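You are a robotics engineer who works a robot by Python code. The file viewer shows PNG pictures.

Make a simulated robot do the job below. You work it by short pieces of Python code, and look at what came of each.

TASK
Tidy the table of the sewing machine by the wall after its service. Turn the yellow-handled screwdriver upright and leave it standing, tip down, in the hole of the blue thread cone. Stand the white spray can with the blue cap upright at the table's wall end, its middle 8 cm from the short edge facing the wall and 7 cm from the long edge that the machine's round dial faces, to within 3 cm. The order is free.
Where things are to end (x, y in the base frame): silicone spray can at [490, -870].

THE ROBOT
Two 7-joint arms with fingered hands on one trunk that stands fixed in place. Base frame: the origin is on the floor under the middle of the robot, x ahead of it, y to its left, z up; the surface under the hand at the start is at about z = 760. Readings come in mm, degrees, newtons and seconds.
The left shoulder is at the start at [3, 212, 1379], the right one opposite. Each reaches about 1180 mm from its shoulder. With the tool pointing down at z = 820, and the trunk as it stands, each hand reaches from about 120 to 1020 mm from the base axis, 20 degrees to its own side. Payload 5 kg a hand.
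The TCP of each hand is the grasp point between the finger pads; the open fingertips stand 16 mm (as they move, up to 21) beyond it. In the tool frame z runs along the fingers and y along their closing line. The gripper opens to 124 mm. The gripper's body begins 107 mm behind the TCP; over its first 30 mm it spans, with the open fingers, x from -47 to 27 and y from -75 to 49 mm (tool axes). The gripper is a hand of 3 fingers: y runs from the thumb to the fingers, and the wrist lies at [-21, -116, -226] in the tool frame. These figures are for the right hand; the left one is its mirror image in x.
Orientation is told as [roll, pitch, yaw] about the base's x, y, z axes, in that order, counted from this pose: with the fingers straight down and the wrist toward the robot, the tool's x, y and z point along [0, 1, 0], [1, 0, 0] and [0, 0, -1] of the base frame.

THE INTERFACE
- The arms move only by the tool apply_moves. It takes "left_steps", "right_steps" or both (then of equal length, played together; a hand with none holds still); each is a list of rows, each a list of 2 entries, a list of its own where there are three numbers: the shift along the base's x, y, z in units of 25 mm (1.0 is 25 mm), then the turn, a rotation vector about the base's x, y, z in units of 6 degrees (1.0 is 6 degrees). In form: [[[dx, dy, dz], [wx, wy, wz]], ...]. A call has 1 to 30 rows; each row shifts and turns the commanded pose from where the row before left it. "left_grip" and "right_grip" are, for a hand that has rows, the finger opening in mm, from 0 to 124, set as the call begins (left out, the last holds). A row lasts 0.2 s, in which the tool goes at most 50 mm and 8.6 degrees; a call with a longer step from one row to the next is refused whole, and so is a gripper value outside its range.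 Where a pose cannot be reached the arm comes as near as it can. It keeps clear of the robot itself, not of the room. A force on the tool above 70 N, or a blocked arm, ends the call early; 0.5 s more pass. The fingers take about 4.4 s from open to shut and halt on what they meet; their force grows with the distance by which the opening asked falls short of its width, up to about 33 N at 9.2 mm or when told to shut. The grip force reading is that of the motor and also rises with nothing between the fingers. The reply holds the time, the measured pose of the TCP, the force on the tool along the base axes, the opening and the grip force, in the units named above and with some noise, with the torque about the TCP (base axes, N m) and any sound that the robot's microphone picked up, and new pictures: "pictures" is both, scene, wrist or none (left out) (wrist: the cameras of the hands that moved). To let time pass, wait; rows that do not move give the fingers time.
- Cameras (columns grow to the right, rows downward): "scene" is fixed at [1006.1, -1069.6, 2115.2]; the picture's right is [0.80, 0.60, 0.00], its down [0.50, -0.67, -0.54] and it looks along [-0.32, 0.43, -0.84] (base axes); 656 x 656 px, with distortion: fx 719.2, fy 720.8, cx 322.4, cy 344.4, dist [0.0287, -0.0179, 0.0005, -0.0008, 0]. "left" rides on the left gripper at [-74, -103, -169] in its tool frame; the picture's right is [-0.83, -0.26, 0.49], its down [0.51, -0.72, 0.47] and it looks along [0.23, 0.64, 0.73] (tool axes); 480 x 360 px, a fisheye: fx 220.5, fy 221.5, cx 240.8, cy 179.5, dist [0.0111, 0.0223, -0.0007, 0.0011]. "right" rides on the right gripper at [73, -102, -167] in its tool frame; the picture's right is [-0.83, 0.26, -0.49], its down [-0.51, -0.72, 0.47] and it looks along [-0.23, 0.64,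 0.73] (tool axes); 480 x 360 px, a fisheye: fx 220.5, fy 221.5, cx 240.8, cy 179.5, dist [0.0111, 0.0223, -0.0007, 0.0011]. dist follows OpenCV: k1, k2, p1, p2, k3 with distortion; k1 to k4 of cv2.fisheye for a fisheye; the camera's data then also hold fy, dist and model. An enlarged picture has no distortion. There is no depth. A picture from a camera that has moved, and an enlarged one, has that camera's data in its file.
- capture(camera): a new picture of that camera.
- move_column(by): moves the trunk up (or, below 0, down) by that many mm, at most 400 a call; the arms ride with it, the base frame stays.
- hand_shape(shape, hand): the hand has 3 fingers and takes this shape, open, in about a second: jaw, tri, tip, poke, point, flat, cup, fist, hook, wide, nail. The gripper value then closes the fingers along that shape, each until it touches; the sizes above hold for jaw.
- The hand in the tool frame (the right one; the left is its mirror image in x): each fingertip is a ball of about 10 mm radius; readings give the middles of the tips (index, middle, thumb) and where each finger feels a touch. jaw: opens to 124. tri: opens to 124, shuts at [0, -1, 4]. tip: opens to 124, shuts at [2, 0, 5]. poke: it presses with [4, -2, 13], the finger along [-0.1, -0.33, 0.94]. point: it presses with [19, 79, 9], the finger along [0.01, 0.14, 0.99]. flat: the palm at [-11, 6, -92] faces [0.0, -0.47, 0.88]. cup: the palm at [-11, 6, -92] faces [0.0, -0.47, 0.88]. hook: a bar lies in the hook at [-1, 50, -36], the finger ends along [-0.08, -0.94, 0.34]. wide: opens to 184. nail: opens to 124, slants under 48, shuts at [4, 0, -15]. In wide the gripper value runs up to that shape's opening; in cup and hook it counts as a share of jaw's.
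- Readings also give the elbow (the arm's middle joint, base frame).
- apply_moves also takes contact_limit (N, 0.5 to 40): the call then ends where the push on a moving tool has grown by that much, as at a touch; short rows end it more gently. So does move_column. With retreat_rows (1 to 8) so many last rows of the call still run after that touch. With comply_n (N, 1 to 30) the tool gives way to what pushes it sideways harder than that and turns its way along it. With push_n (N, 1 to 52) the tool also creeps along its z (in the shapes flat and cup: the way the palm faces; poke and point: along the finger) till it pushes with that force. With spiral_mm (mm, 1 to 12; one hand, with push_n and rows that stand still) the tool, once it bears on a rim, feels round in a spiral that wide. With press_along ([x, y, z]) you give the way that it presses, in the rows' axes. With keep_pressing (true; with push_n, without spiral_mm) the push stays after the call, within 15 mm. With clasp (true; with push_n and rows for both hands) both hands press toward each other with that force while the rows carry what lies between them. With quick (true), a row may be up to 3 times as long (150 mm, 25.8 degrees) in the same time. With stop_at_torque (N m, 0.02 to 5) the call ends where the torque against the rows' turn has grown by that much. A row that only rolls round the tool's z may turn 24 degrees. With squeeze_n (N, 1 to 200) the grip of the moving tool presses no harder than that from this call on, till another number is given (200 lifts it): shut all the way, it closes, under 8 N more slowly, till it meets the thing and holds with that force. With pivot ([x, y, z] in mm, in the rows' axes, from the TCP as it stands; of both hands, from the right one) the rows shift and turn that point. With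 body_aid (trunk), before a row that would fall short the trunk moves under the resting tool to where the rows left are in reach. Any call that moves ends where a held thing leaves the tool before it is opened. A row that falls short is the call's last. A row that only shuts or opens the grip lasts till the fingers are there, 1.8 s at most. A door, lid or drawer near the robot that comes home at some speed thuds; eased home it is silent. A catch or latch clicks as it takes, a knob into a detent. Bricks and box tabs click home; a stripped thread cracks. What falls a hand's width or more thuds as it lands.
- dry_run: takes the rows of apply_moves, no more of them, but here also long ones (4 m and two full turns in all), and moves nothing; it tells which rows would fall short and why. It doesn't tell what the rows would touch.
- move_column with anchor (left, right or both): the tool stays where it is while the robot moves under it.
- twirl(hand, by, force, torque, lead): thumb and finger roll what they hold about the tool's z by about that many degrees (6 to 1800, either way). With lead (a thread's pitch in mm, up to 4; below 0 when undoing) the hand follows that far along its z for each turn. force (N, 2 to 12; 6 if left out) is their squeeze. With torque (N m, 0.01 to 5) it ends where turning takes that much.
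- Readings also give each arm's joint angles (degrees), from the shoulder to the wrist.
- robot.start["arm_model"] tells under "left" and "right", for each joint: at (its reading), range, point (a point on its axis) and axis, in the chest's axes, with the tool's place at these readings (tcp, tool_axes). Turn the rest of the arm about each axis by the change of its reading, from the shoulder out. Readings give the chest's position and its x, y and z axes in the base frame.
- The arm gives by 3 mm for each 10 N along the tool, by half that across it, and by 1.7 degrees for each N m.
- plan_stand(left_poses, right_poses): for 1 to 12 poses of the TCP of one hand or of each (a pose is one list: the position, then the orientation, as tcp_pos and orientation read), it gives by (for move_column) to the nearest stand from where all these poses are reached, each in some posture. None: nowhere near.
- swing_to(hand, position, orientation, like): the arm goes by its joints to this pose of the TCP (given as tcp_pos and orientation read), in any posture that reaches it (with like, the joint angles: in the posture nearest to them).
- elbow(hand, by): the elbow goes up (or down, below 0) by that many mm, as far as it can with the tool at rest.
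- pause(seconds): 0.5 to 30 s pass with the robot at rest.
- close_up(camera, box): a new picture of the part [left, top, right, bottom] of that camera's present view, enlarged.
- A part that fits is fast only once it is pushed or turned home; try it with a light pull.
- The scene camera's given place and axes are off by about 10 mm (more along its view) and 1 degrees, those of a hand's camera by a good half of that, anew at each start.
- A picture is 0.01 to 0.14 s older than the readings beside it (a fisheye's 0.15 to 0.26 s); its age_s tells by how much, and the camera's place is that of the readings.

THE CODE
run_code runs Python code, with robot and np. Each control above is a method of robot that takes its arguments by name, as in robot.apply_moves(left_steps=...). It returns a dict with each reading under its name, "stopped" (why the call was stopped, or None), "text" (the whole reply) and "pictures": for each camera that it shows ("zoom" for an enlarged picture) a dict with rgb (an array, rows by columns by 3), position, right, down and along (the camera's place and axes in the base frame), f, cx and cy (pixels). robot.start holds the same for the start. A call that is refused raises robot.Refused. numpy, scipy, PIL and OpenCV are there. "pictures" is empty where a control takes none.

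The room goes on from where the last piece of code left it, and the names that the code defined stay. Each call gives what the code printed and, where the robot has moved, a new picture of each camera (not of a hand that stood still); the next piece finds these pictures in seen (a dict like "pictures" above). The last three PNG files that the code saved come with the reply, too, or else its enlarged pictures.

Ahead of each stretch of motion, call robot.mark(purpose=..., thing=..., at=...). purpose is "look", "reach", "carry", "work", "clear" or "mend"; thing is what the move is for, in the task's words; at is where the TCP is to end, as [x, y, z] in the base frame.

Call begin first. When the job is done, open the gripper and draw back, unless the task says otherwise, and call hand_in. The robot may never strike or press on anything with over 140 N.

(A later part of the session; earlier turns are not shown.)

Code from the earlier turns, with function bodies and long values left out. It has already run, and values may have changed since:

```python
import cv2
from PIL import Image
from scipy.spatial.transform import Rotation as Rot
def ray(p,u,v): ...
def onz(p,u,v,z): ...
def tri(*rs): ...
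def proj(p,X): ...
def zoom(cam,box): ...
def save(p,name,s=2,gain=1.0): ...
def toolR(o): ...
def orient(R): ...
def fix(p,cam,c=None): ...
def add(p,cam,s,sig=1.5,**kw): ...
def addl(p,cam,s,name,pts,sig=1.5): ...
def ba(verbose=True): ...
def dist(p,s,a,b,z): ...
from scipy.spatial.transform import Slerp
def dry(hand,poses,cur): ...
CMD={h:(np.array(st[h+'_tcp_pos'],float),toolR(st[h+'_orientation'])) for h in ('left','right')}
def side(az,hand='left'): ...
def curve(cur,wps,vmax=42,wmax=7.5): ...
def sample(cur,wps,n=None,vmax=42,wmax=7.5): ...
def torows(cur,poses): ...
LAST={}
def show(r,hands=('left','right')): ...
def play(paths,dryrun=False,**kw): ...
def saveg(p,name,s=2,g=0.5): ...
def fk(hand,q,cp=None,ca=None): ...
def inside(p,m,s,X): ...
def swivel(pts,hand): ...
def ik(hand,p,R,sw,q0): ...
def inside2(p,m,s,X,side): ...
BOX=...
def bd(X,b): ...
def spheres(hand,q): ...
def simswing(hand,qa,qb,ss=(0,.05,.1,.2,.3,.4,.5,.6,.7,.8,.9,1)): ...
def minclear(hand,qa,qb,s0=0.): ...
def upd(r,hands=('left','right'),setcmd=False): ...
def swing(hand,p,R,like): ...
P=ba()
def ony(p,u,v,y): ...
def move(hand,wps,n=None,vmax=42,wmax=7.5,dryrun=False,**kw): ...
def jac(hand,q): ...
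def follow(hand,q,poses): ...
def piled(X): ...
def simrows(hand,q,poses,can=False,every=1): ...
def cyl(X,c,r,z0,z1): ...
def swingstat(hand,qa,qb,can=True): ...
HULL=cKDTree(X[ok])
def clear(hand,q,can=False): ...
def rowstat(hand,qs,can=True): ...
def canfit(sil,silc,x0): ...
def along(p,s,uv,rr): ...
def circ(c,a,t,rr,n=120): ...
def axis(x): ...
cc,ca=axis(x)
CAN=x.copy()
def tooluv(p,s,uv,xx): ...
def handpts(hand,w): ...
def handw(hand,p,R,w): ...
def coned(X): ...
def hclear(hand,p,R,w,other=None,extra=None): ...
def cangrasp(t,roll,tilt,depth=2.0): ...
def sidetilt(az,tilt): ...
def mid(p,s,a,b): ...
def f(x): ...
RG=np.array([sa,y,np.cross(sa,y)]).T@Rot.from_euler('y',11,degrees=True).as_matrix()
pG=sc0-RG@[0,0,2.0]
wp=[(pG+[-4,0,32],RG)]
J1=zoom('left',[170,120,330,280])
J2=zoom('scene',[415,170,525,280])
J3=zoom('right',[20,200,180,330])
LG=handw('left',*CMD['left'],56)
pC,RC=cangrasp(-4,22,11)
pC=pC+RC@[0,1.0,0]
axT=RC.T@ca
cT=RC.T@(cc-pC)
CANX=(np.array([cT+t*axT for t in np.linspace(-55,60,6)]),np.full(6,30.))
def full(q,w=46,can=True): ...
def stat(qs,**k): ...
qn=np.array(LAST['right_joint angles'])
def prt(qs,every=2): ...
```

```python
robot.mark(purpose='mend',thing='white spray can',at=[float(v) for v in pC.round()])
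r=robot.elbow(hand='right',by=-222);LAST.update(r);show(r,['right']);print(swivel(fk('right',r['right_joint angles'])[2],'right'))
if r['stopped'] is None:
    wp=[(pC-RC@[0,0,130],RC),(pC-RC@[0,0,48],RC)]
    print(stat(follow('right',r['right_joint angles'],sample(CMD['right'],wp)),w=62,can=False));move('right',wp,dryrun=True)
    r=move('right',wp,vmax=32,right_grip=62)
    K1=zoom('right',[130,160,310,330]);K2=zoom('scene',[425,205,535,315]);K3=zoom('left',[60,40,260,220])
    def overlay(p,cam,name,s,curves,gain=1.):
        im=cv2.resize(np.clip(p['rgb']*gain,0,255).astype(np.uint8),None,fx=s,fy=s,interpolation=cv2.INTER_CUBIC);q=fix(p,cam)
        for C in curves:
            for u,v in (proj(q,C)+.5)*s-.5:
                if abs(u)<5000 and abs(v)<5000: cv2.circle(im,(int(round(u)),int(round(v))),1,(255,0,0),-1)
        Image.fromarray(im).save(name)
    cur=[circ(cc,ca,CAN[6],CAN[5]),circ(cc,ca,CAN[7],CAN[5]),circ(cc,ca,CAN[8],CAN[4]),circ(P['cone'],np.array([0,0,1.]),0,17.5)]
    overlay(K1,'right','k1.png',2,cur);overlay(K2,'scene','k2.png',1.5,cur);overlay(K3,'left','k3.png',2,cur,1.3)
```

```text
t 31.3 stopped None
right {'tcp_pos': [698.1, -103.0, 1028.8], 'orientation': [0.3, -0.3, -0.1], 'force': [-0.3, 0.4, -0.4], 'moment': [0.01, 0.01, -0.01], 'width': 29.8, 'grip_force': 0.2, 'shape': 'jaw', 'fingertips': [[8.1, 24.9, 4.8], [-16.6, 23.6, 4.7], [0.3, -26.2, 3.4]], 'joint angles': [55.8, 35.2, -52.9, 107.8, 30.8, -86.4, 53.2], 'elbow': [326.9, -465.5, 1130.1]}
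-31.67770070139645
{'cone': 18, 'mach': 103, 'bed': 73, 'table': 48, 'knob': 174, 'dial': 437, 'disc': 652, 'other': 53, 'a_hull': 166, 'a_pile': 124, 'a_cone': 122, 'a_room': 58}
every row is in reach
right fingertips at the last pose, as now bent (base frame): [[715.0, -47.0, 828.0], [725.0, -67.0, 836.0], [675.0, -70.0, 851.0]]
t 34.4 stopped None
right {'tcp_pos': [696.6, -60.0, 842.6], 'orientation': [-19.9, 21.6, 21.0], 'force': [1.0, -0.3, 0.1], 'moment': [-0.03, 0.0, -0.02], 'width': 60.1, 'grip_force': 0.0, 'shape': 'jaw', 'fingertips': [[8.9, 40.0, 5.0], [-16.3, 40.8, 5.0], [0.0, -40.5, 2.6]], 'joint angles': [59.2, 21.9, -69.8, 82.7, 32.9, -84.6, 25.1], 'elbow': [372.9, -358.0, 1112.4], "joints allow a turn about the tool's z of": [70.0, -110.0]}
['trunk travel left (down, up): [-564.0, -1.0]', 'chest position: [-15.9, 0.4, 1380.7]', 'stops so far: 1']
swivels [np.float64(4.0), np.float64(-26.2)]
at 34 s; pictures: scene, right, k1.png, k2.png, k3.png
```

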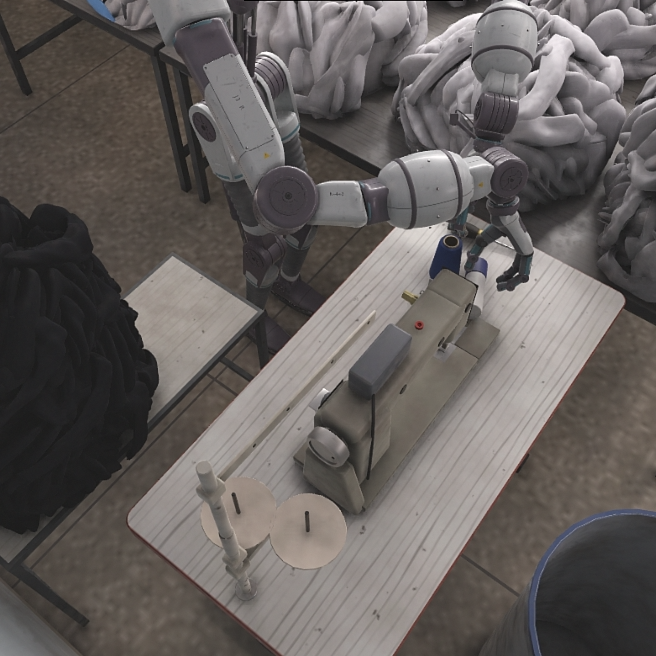

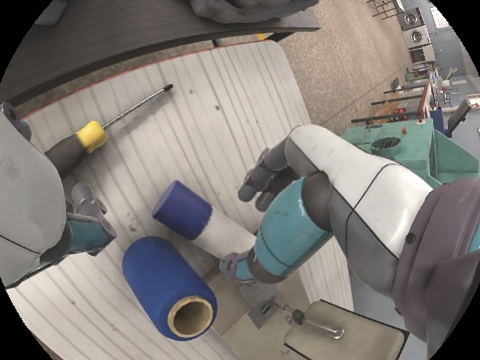

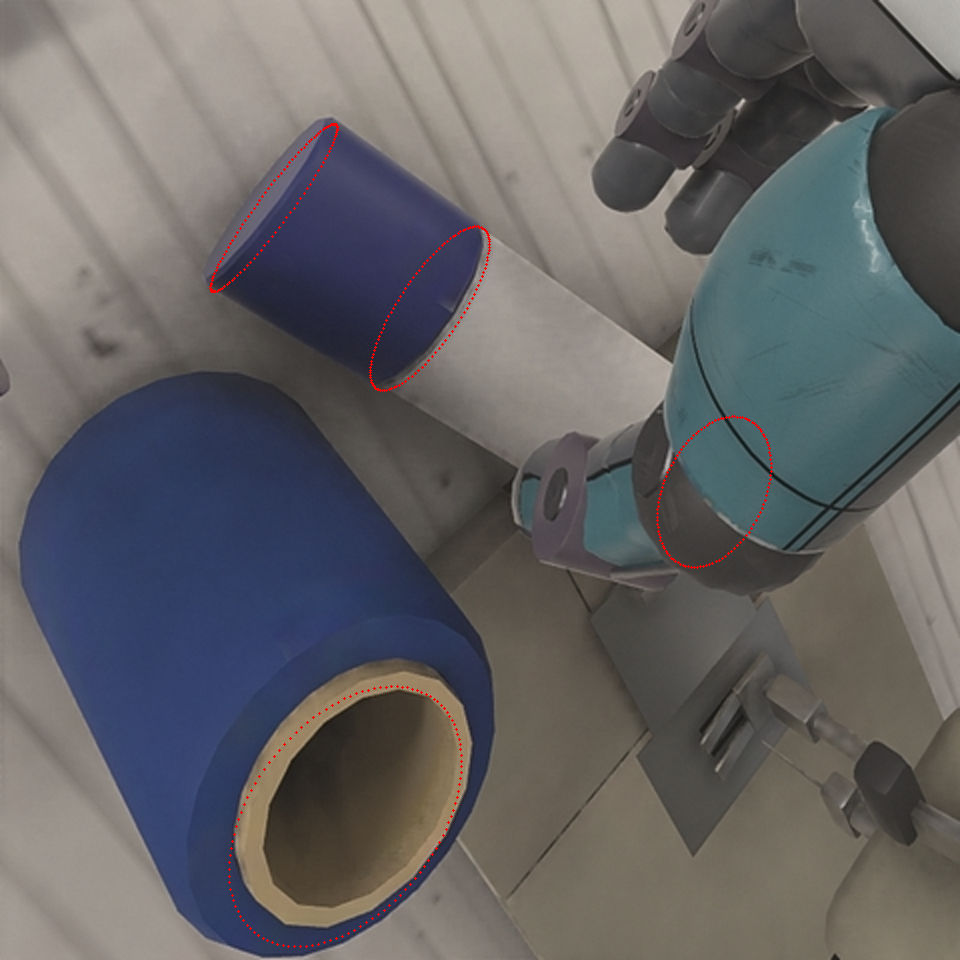

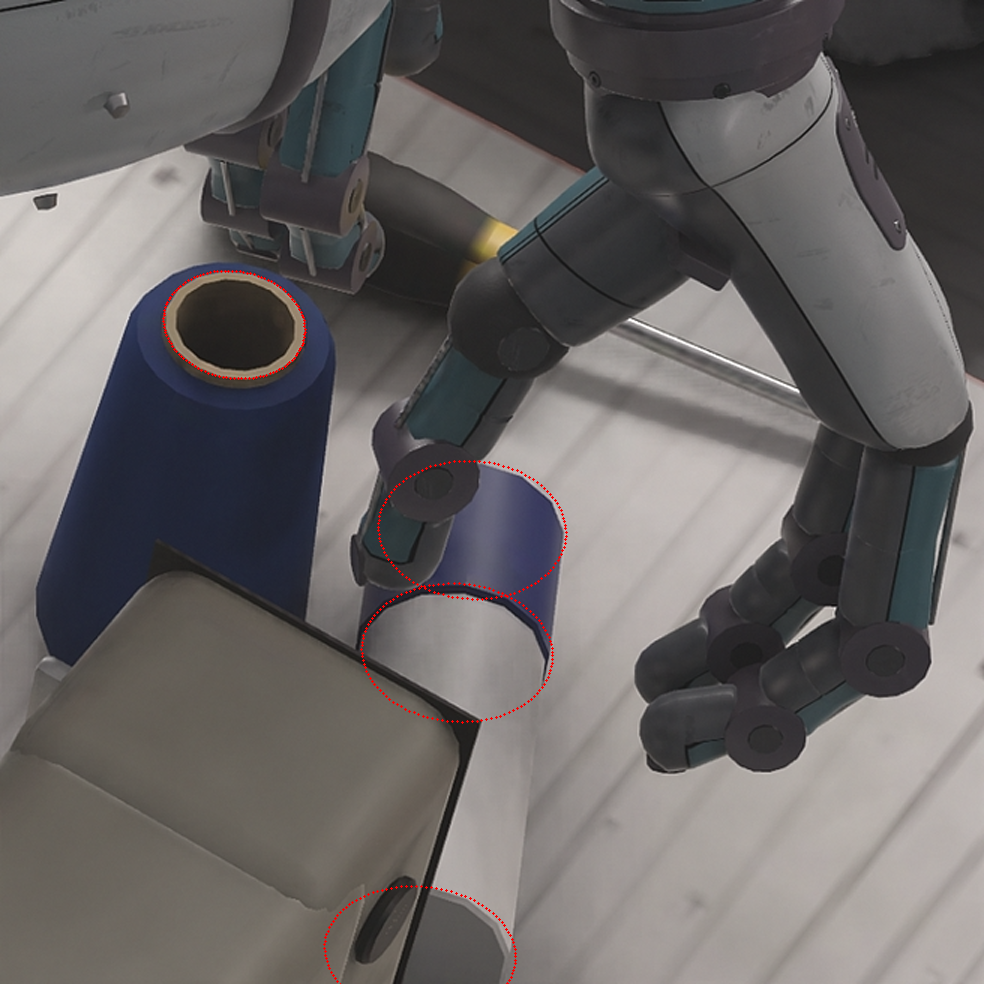

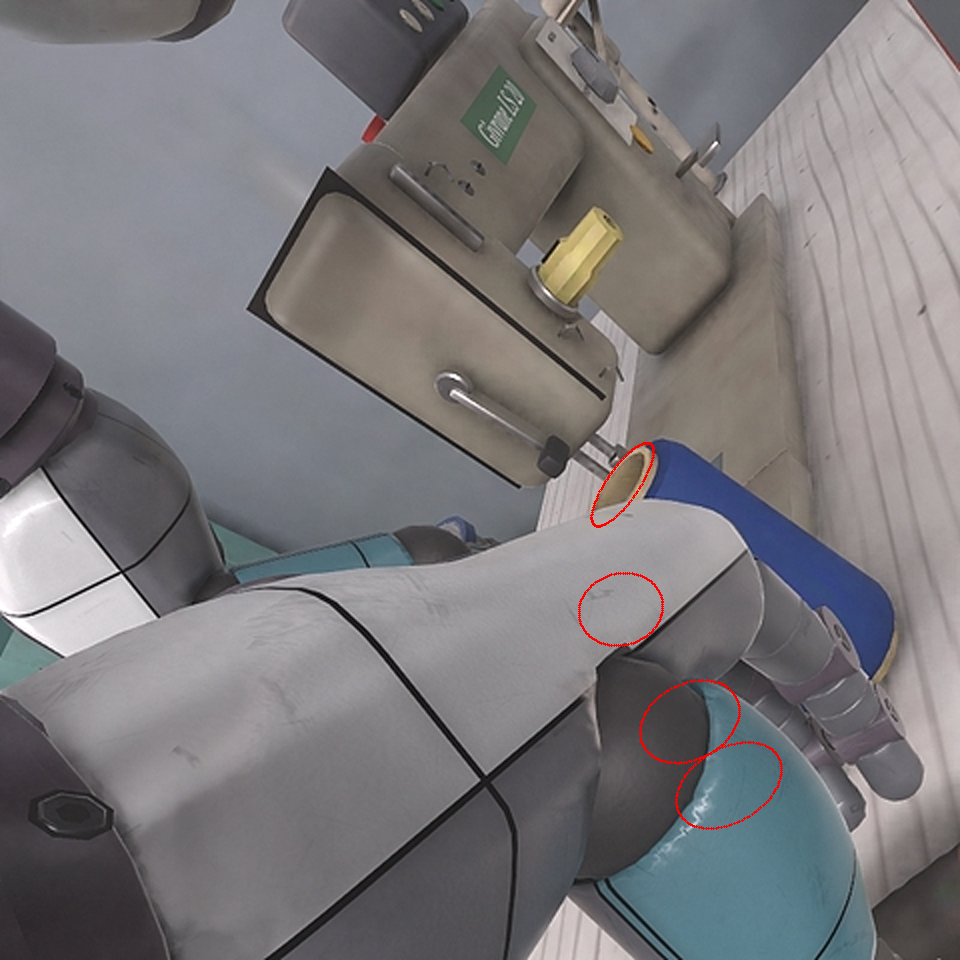

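```python
r=move('right',[(pC,RC)],vmax=8,contact_limit=4)
if r['stopped'] is None:
    r=robot.apply_moves(right_steps=[[[0,0,0],[0,0,0]]]*3,right_grip=0,squeeze_n=25);LAST.update(r);show(r,['right'])
L1=zoom('right',[150,160,300,310]);L2=zoom('scene',[425,205,535,315]);save(L1,'l1.png',2,1.3);save(L2,'l2.png',1.5,1.3)
```

```text
t 36.9 stopped None
right {'tcp_pos': [689.3, -79.7, 801.6], 'orientation': [-19.9, 21.6, 21.0], 'force': [-0.3, 0.3, -0.7], 'moment': [-0.02, 0.01, 0.03], 'width': 60.1, 'grip_force': 0.1, 'shape': 'jaw', 'fingertips': [[8.9, 40.0, 5.0], [-16.3, 40.8, 5.0], [0.0, -40.5, 2.6]], 'joint angles': [57.1, 23.6, -71.1, 81.9, 31.9, -80.8, 25.3], 'elbow': [359.0, -372.3, 1102.5], "joints allow a turn about the tool's z of": [70.0, -110.0]}
['trunk travel left (down, up): [-564.0, -1.0]', 'chest position: [-15.7, 0.3, 1380.6]', 'stops so far: 1']
swivels [np.float64(4.0), np.float64(-24.7)]
t 38.7 stopped None
right {'tcp_pos': [688.7, -80.6, 802.0], 'orientation': [-19.9, 21.5, 21.0], 'force': [0.5, 0.2, 0.5], 'mean force': [0.02, -0.07, -0.02], 'moment': [0.0, 0.02, 0.02], 'width': 41.2, 'grip_force': 24.5, 'shape': 'jaw', 'fingertips': [[7.4, 29.8, 5.6], [-15.4, 29.5, 4.3], [0.5, -31.4, 2.6]], 'touch': [[7.9, 23.3, 4.0], [-16.1, 23.1, 5.7], [0.2, -23.8, 3.1]], 'joint angles': [57.0, 23.7, -71.1, 82.0, 31.8, -80.8, 25.3], 'elbow': [357.9, -373.3, 1099.8], "joints allow a turn about the tool's z of": [70.0, -110.0]}
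at 39 s; pictures: scene, right, l1.png, l2.png
```

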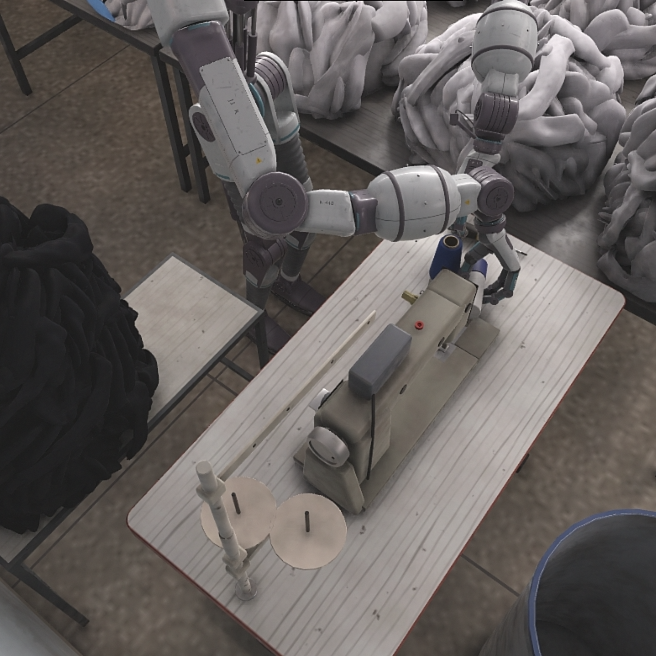

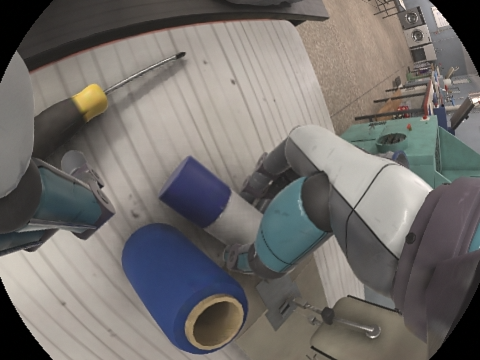

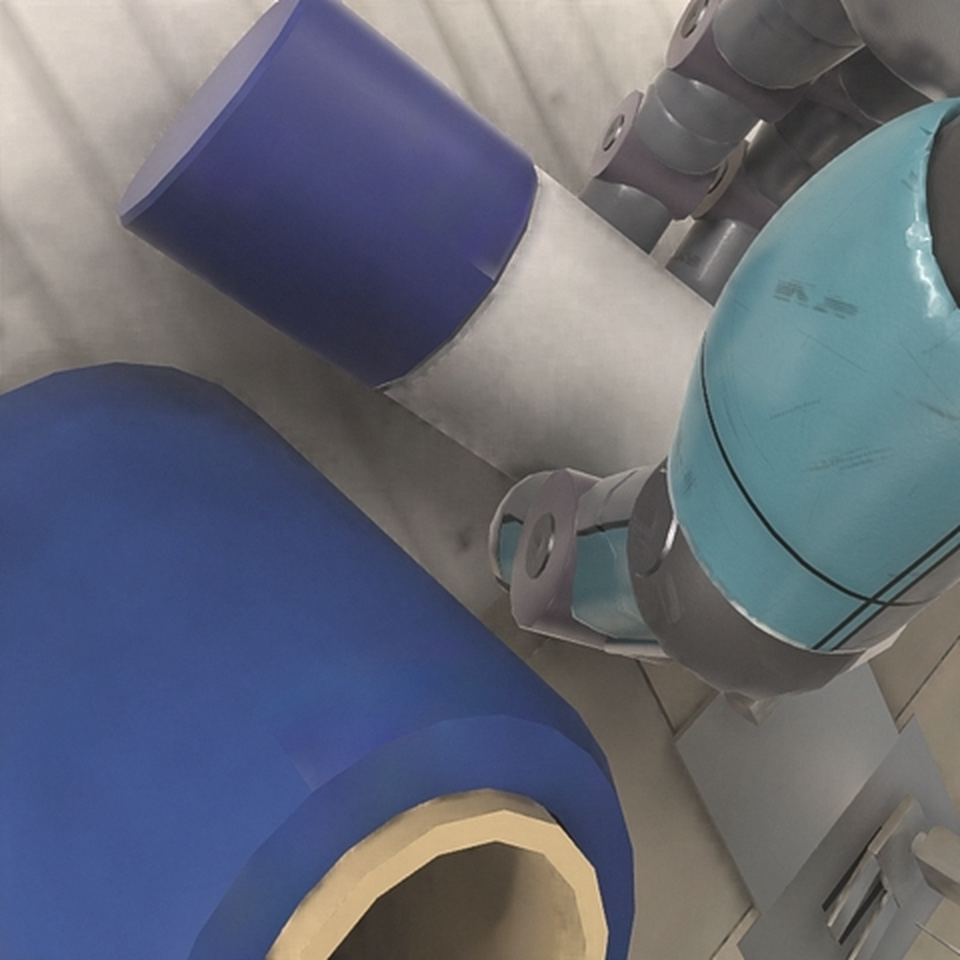

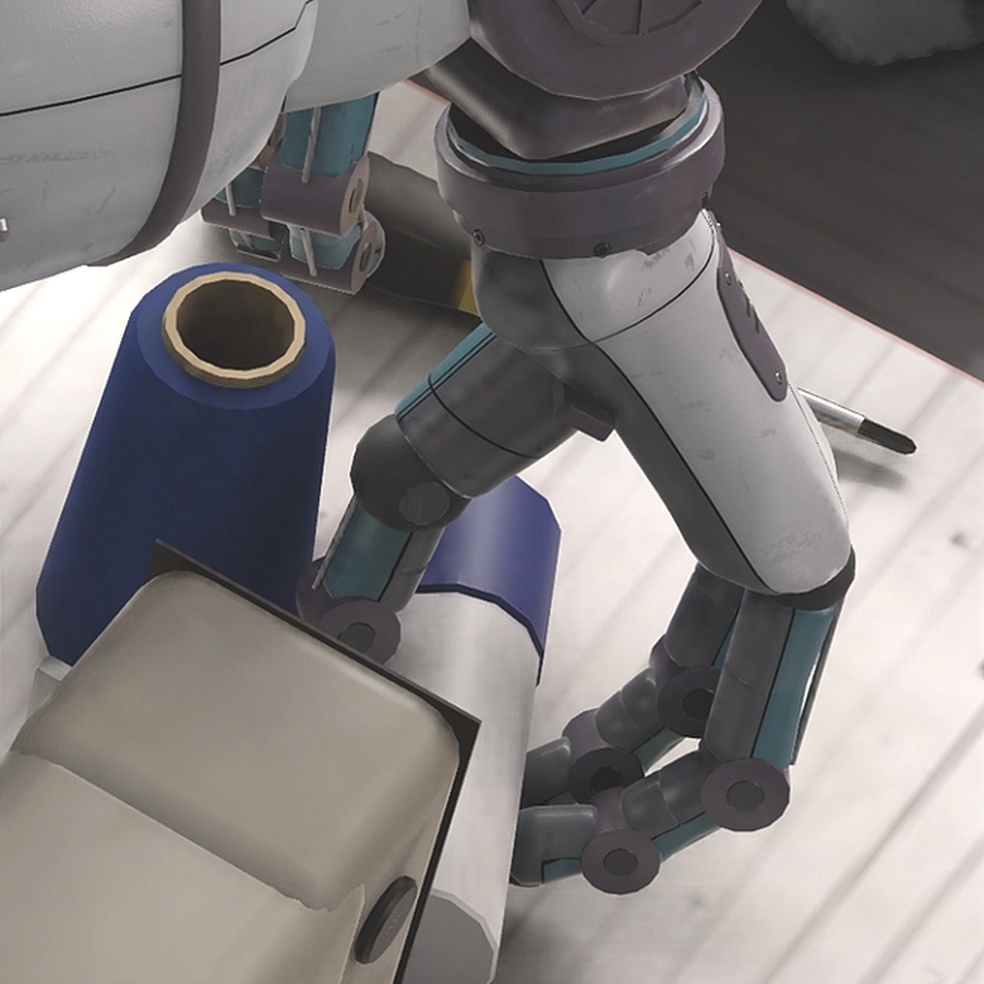

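```python
BX=[140,140,290,290]
M0=zoom('right',BX)
r=move('right',[(pC+[10,5,22],RC)],vmax=10)
M1=zoom('right',BX)
r=robot.pause(seconds=1.5);LAST.update(r);show(r,['right'])
M2=zoom('right',BX)
def strip(ps,name,gain=1.3): Image.fromarray(np.clip(np.concatenate([p['rgb'] for p in ps],1)*gain,0,255).astype(np.uint8)).save(name)
strip([M0,M1,M2],'m.png')
```

```text
t 40.0 stopped None
right {'tcp_pos': [697.9, -76.0, 823.7], 'orientation': [-19.8, 21.6, 21.1], 'force': [-0.3, 0.1, -1.4], 'moment': [-0.06, -0.02, -0.04], 'width': 40.7, 'grip_force': 24.6, 'shape': 'jaw', 'fingertips': [[7.4, 29.8, 5.6], [-15.4, 29.5, 4.3], [0.5, -31.4, 2.6]], 'touch': [[8.9, 22.3, 4.5], [-15.9, 22.7, 5.2], [0.2, -24.4, 4.7]], 'joint angles': [58.4, 23.1, -70.3, 81.8, 32.7, -82.4, 24.5], 'elbow': [364.1, -369.4, 1111.4], "joints allow a turn about the tool's z of": [130.0, -100.0]}
['trunk travel left (down, up): [-564.0, -1.0]', 'chest position: [-15.5, 0.4, 1380.6]', 'stops so far: 1']
swivels [np.float64(4.0), np.float64(-25.2)]
t 41.5 stopped None
right {'tcp_pos': [697.9, -76.1, 823.7], 'orientation': [-19.9, 21.5, 21.1], 'force': [0.4, -0.2, -1.2], 'mean force': [0.07, 0.07, -1.29], 'moment': [-0.02, -0.03, -0.03], 'width': 40.7, 'grip_force': 24.7, 'shape': 'jaw', 'fingertips': [[7.4, 29.8, 5.6], [-15.4, 29.5, 4.3], [0.5, -31.4, 2.6]], 'touch': [[7.3, 22.7, 3.7], [-15.8, 22.6, 6.1], [-0.5, -23.6, 3.8]], 'joint angles': [58.4, 23.1, -70.3, 81.9, 32.7, -82.3, 24.5], 'elbow': [367.1, -365.7, 1109.0]}
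at 42 s; pictures: scene, right, m.png
```

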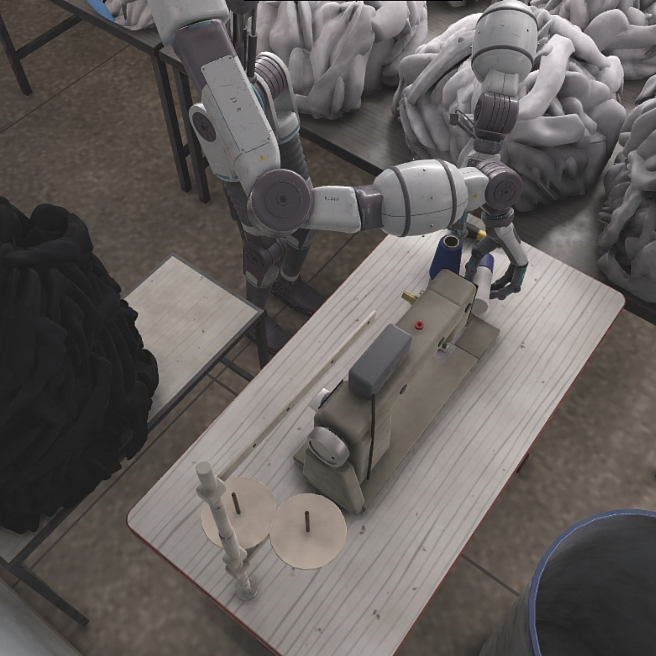

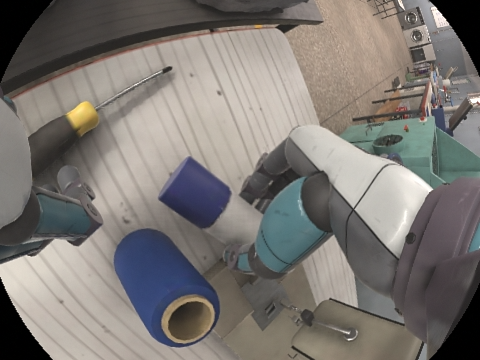

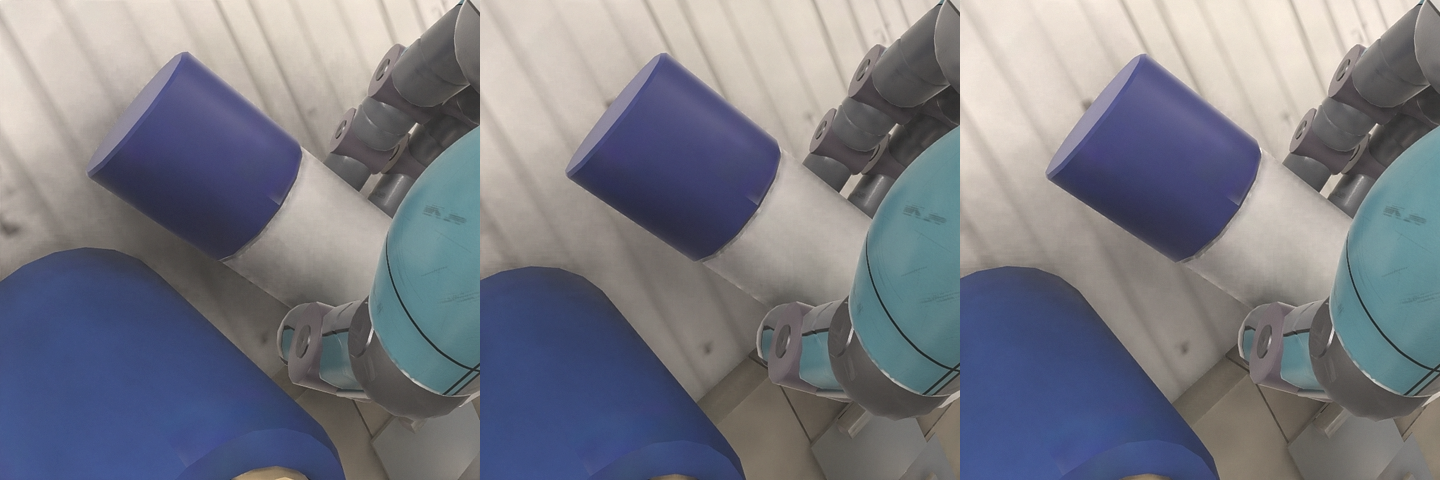

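```python
def capstat(p):
    im=p['rgb'].astype(float);R,G,B=im[...,0],im[...,1],im[...,2]
    w=np.clip(((B-G)/(B+G+1)-0.0)/0.10,0,1);w[R<0.88*G]=0
    n,lab=cv2.connectedComponents((w>0.5).astype(np.uint8));m=cv2.dilate((lab==lab[150,200]).astype(np.uint8),np.ones((5,5),np.uint8));w=w*m
    yy,xx=np.mgrid[:w.shape[0],:w.shape[1]];return [round(float(v),2) for v in (w.sum(),(w*xx).sum()/w.sum(),(w*yy).sum()/w.sum())]
for p in (M0,M1,M2): print(capstat(p),p['f'])
def crop(ps,box,name,s=4):
    Image.fromarray(np.concatenate([cv2.resize(np.clip(p['rgb'][box[1]:box[3],box[0]:box[2]]*1.4,0,255).astype(np.uint8),None,fx=s,fy=s,interpolation=cv2.INTER_CUBIC) for p in ps],1)).save(name)
crop([M0,M1,M2],[215,130,345,280],'m1.png')
d=np.stack([M0['rgb'][...,0],M1['rgb'][...,0],M2['rgb'][...,0]],2)[30:400,60:430];Image.fromarray(d).resize((1110,1110),Image.BICUBIC).save('m2.png')
```

```text
[25174.52, 201.01, 160.35] 613.6
[25299.72, 198.81, 160.44] 613.6
[25405.15, 199.03, 161.35] 613.6
at 42 s; pictures: m1.png, m2.png
```

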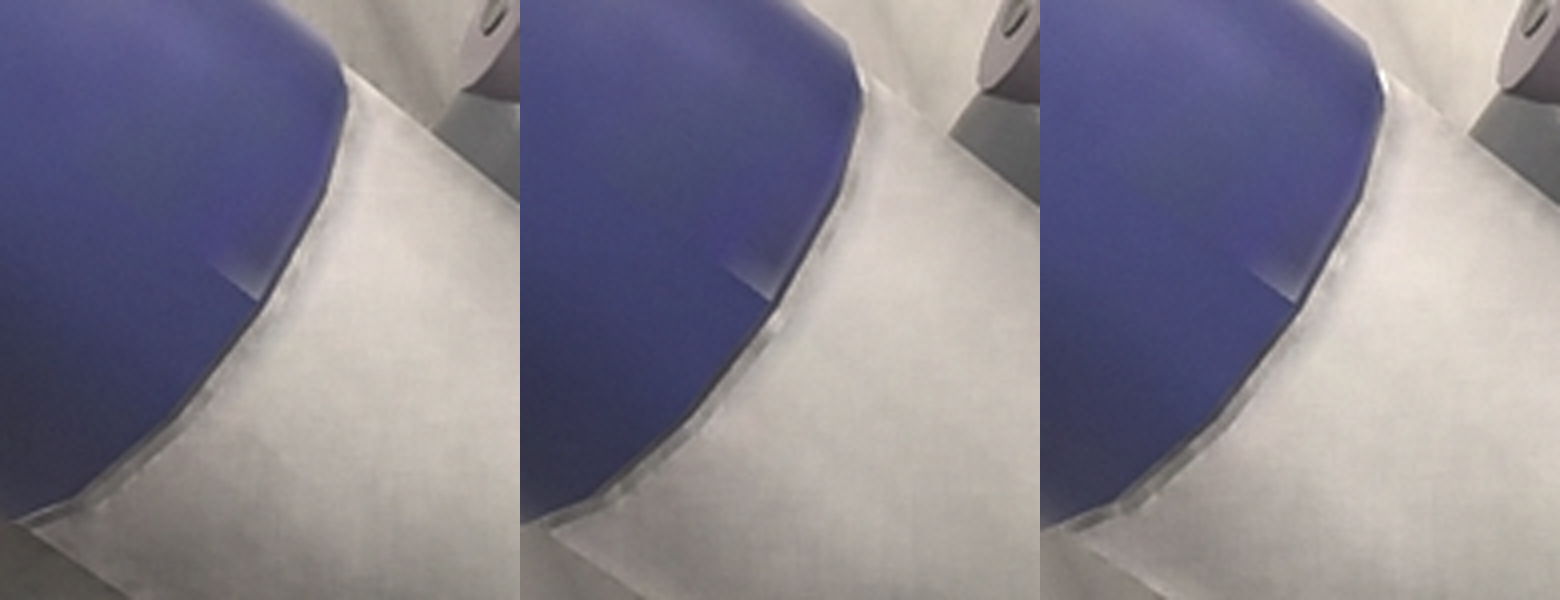

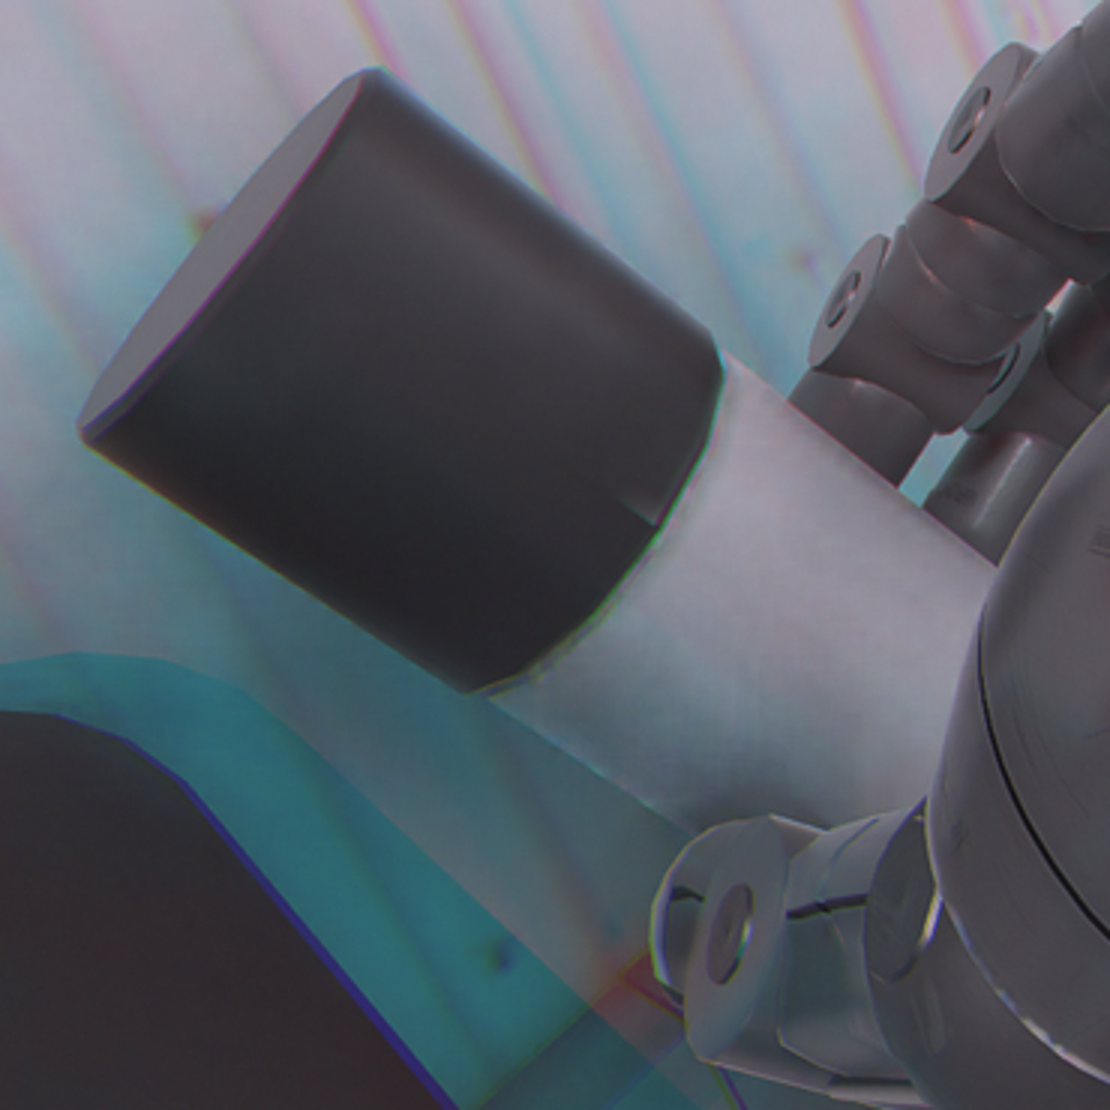

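```python
def sl(Ra,Rb,s): return Slerp([0,1],Rot.from_matrix([Ra,Rb]))(s).as_matrix()
RU=sidetilt(20,11)
wpU=[([725,-70,875],sl(RC,RU,0.08)),([735,-75,935],sl(RC,RU,0.4)),([690,-110,990],RU)]
path=sample(CMD['right'],wpU,vmax=25,wmax=6.5);print(len(path))
qs=follow('right',LAST['right_joint angles'],path);print(stat(qs));prt(qs,3);qu=qs[-1]
move('right',wpU,vmax=25,wmax=6.5,dryrun=True)
wpV=[([600,-155,985],sidetilt(15,11)),([525,-230,950],sidetilt(8,11)),([510,-380,885],sidetilt(-8,11)),([505,-620,875],sidetilt(-30,11))]
path=sample(wpU[-1],wpV,vmax=30);print(len(path))
qs=follow('right',qu,path);print(stat(qs));prt(qs,3);qv=qs[-1]
for pb,az,sw in [([492,-840,875],-50,-85),([492,-840,875],-50,-95),([492,-850,875],-55,-90)]:
    qb,c,pp=ik('right',pb,sidetilt(az,11),sw,qv);ss=[qv+(qb-qv)*s for s in np.linspace(0,1,15)];print(pb,az,sw,qb.round(),round(c,1),stat(ss));prt(ss,7)
```

```text
25
{'cone': 26, 'mach': 30, 'bed': 26, 'table': 29, 'knob': 83, 'dial': 353, 'disc': 583, 'other': 53, 'a_hull': 128, 'a_pile': 79, 'a_cone': 115, 'a_room': 42}
   0 [703. -75. 829.] [ 58.  23. -70.  82.  33. -82.  25.] E [ 368. -370. 1109.] sw -26 up -7 251 211
   3 [726. -70. 881.] [ 58.  26. -64.  87.  33. -81.  33.] E [ 363. -391. 1115.] sw -28 up -1 231 191
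   6 [732. -72. 911.] [ 53.  30. -58.  95.  28. -75.  47.] E [ 331. -423. 1098.] sw -32 up 10 188 146
   9 [735. -74. 931.] [ 46.  32. -52. 101.  19. -69.  63.] E [ 290. -443. 1071.] sw -35 up 22 154 108
   12 [734. -78. 948.] [ 38.  32. -46. 106.   8. -64.  79.] E [ 244. -446. 1036.] sw -40 up 36 131 83
   15 [727. -84. 964.] [ 29.  30. -39. 110.  -7. -60.  96.] E [ 193. -427.  994.] sw -47 up 50 129 81
   18 [717. -93. 977.] [ 20.  23. -33. 112. -23. -57. 111.] E [ 137. -384.  951.] sw -57 up 65 149 111
   21 [ 702. -103.  986.] [ 12.  15. -27. 112. -41. -53. 128.] E [  84. -318.  917.] sw -70 up 80 188 171
   24 [ 690. -110.  990.] [  9.   9. -24. 111. -53. -52. 141.] E [  53. -269.  905.] sw -79 up 90 230 221
every row is in reach
right fingertips at the last pose, as now bent (base frame): [[706.0, -136.0, 999.0], [700.0, -138.0, 976.0], [681.0, -80.0, 992.0]]
23
{'cone': 39, 'mach': 23, 'bed': 79, 'table': 31, 'knob': 45, 'dial': 77, 'disc': 168, 'other': 115, 'a_hull': 128, 'a_pile': 110, 'a_cone': 143, 'a_room': 98}
   0 [ 681. -113.  990.] [  7.   9. -24. 112. -53. -52. 141.] E [  45. -270.  904.] sw -79 up 90 228 220
   3 [ 610. -148.  986.] [ -1.  10. -23. 119. -58. -55. 144.] E [ -26. -284.  905.] sw -81 up 90 210 214
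   6 [ 543. -200.  965.] [-11.  12. -20. 124. -64. -55. 150.] E [-102. -301.  919.] sw -81 up 90 180 216
   9 [ 518. -274.  927.] [-15.  13. -14. 121. -68. -56. 158.] E [-133. -310.  929.] sw -78 up 90 170 219
   12 [ 511. -355.  890.] [-15.  13.  -9. 116. -69. -57. 165.] E [-134. -315.  931.] sw -73 up 90 165 215
   15 [ 508. -443.  880.] [-14.  14.  -2. 112. -67. -59. 167.] E [-122. -325.  930.] sw -68 up 90 155 188
   18 [ 506. -531.  876.] [-11.  15.   4. 108. -64. -61. 168.] E [-101. -338.  928.] sw -63 up 90 143 150
   21 [ 505. -610.  875.] [ -8.  17.   9. 103. -62. -63. 168.] E [ -75. -354.  927.] sw -61 up 90 130 115
   22 [ 505. -620.  875.] [ -7.  17.   9. 102. -61. -63. 168.] E [ -71. -356.  927.] sw -61 up 90 128 110
[492, -840, 875] -50 -85 [ 13.  10.  37.  80. -73. -50. 163.] 0.0 {'cone': 328, 'mach': 97, 'bed': 79, 'table': 31, 'knob': 204, 'dial': 78, 'disc': 58, 'other': 398, 'a_hull': 97, 'a_pile': 72, 'a_cone': 338, 'a_room': 75}
   0 [ 505. -620.  875.] [ -7.  17.   9. 102. -61. -63. 168.] E [ -71. -356.  927.] sw -61 up 90 128 110
   7 [ 511. -749.  898.] [  3.  14.  23.  91. -67. -57. 166.] E [   9. -337.  915.] sw -71 up 87 114 85
   14 [ 492. -840.  875.] [ 13.  10.  37.  80. -73. -50. 163.] E [  89. -318.  918.] sw -85 up 90 97 72
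[492, -840, 875] -50 -95 [ 18.   6.  45.  80. -79. -44. 161.] 0.0 {'cone': 328, 'mach': 95, 'bed': 79, 'table': 31, 'knob': 204, 'dial': 76, 'disc': 57, 'other': 398, 'a_hull': 110, 'a_pile': 84, 'a_cone': 338, 'a_room': 69}
   0 [ 505. -620.  875.] [ -7.  17.   9. 102. -61. -63. 168.] E [ -71. -356.  927.] sw -61 up 90 128 110
   7 [ 512. -759.  913.] [  5.  11.  27.  91. -70. -53. 165.] E [  24. -321.  912.] sw -76 up 85 117 90
   14 [ 492. -840.  875.] [ 18.   6.  45.  80. -79. -44. 161.] E [ 120. -283.  918.] sw -95 up 90 113 87
[492, -850, 875] -55 -90 [ 18.   9.  40.  77. -78. -53. 165.] 0.0 {'cone': 328, 'mach': 97, 'bed': 79, 'table': 31, 'knob': 203, 'dial': 78, 'disc': 57, 'other': 398, 'a_hull': 105, 'a_pile': 84, 'a_cone': 338, 'a_room': 64}
   0 [ 505. -620.  875.] [ -7.  17.   9. 102. -61. -63. 168.] E [ -71. -356.  927.] sw -61 up 90 128 110
   7 [ 510. -762.  904.] [  5.  13.  24.  89. -70. -58. 167.] E [  25. -334.  915.] sw -73 up 86 116 88
   14 [ 492. -850.  875.] [ 18.   9.  40.  77. -78. -53. 165.] E [ 122. -311.  924.] sw -90 up 90 105 87
at 42 s; pictures: scene
```

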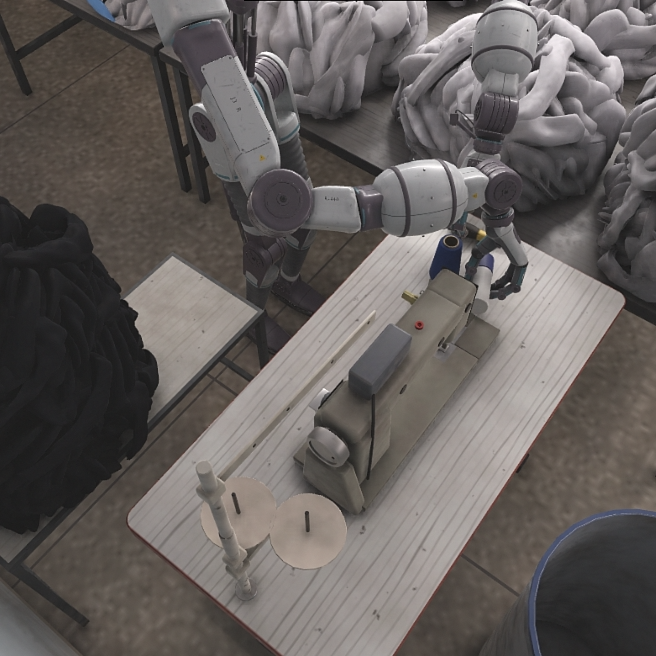

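```python
robot.mark(purpose='carry',thing='white spray can',at=[490,-870,833])
wpU=[([725,-66,875],sl(RC,RU,0.08)),([735,-64,935],sl(RC,RU,0.4)),([690,-92,990],RU)]
qs=follow('right',LAST['right_joint angles'],sample(CMD['right'],wpU,vmax=25,wmax=6.5));print(stat(qs),qs[-1])
r=move('right',wpU,vmax=25,wmax=6.5,right_grip=0)
M3=zoom('right',BX);print(capstat(M3));strip([M2,M3],'m.png')
N1=zoom('scene',[440,170,560,290]);save(N1,'n1.png',1.5,1.2);N2=zoom('left',[20,10,180,150]);save(N2,'n2.png',2,1.3)
```

```text
{'cone': 26, 'mach': 47, 'bed': 26, 'table': 29, 'knob': 99, 'dial': 371, 'disc': 601, 'other': 53, 'a_hull': 138, 'a_pile': 90, 'a_cone': 115, 'a_room': 43} [  9.4   8.4 -26.4 109.9 -54.1 -53.6 142.4]
t 47.1 stopped None
right {'tcp_pos': [689.2, -91.4, 991.6], 'orientation': [79.1, 0.0, -69.9], 'force': [0.3, 0.5, -1.4], 'moment': [-0.01, 0.02, 0.0], 'width': 40.5, 'grip_force': 24.8, 'shape': 'jaw', 'fingertips': [[7.4, 29.8, 5.6], [-16.1, 29.8, 5.5], [-1.3, -30.9, 3.0]], 'touch': [[8.2, 22.9, 3.7], [-16.2, 23.0, 6.5], [-0.8, -24.0, 4.2]], 'joint angles': [11.6, 12.0, -30.1, 109.8, -53.2, -57.3, 145.8], 'elbow': [76.3, -292.6, 913.4], "joints allow a turn about the tool's z of": [130.0, -340.0]}
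['trunk travel left (down, up): [-564.0, -1.0]', 'chest position: [-15.6, 0.4, 1380.6]', 'stops so far: 1']
swivels [np.float64(4.0), np.float64(-73.4)]
[26549.46, 197.46, 164.06]
at 47 s; pictures: scene, right, m.png, n1.png, n2.png
```

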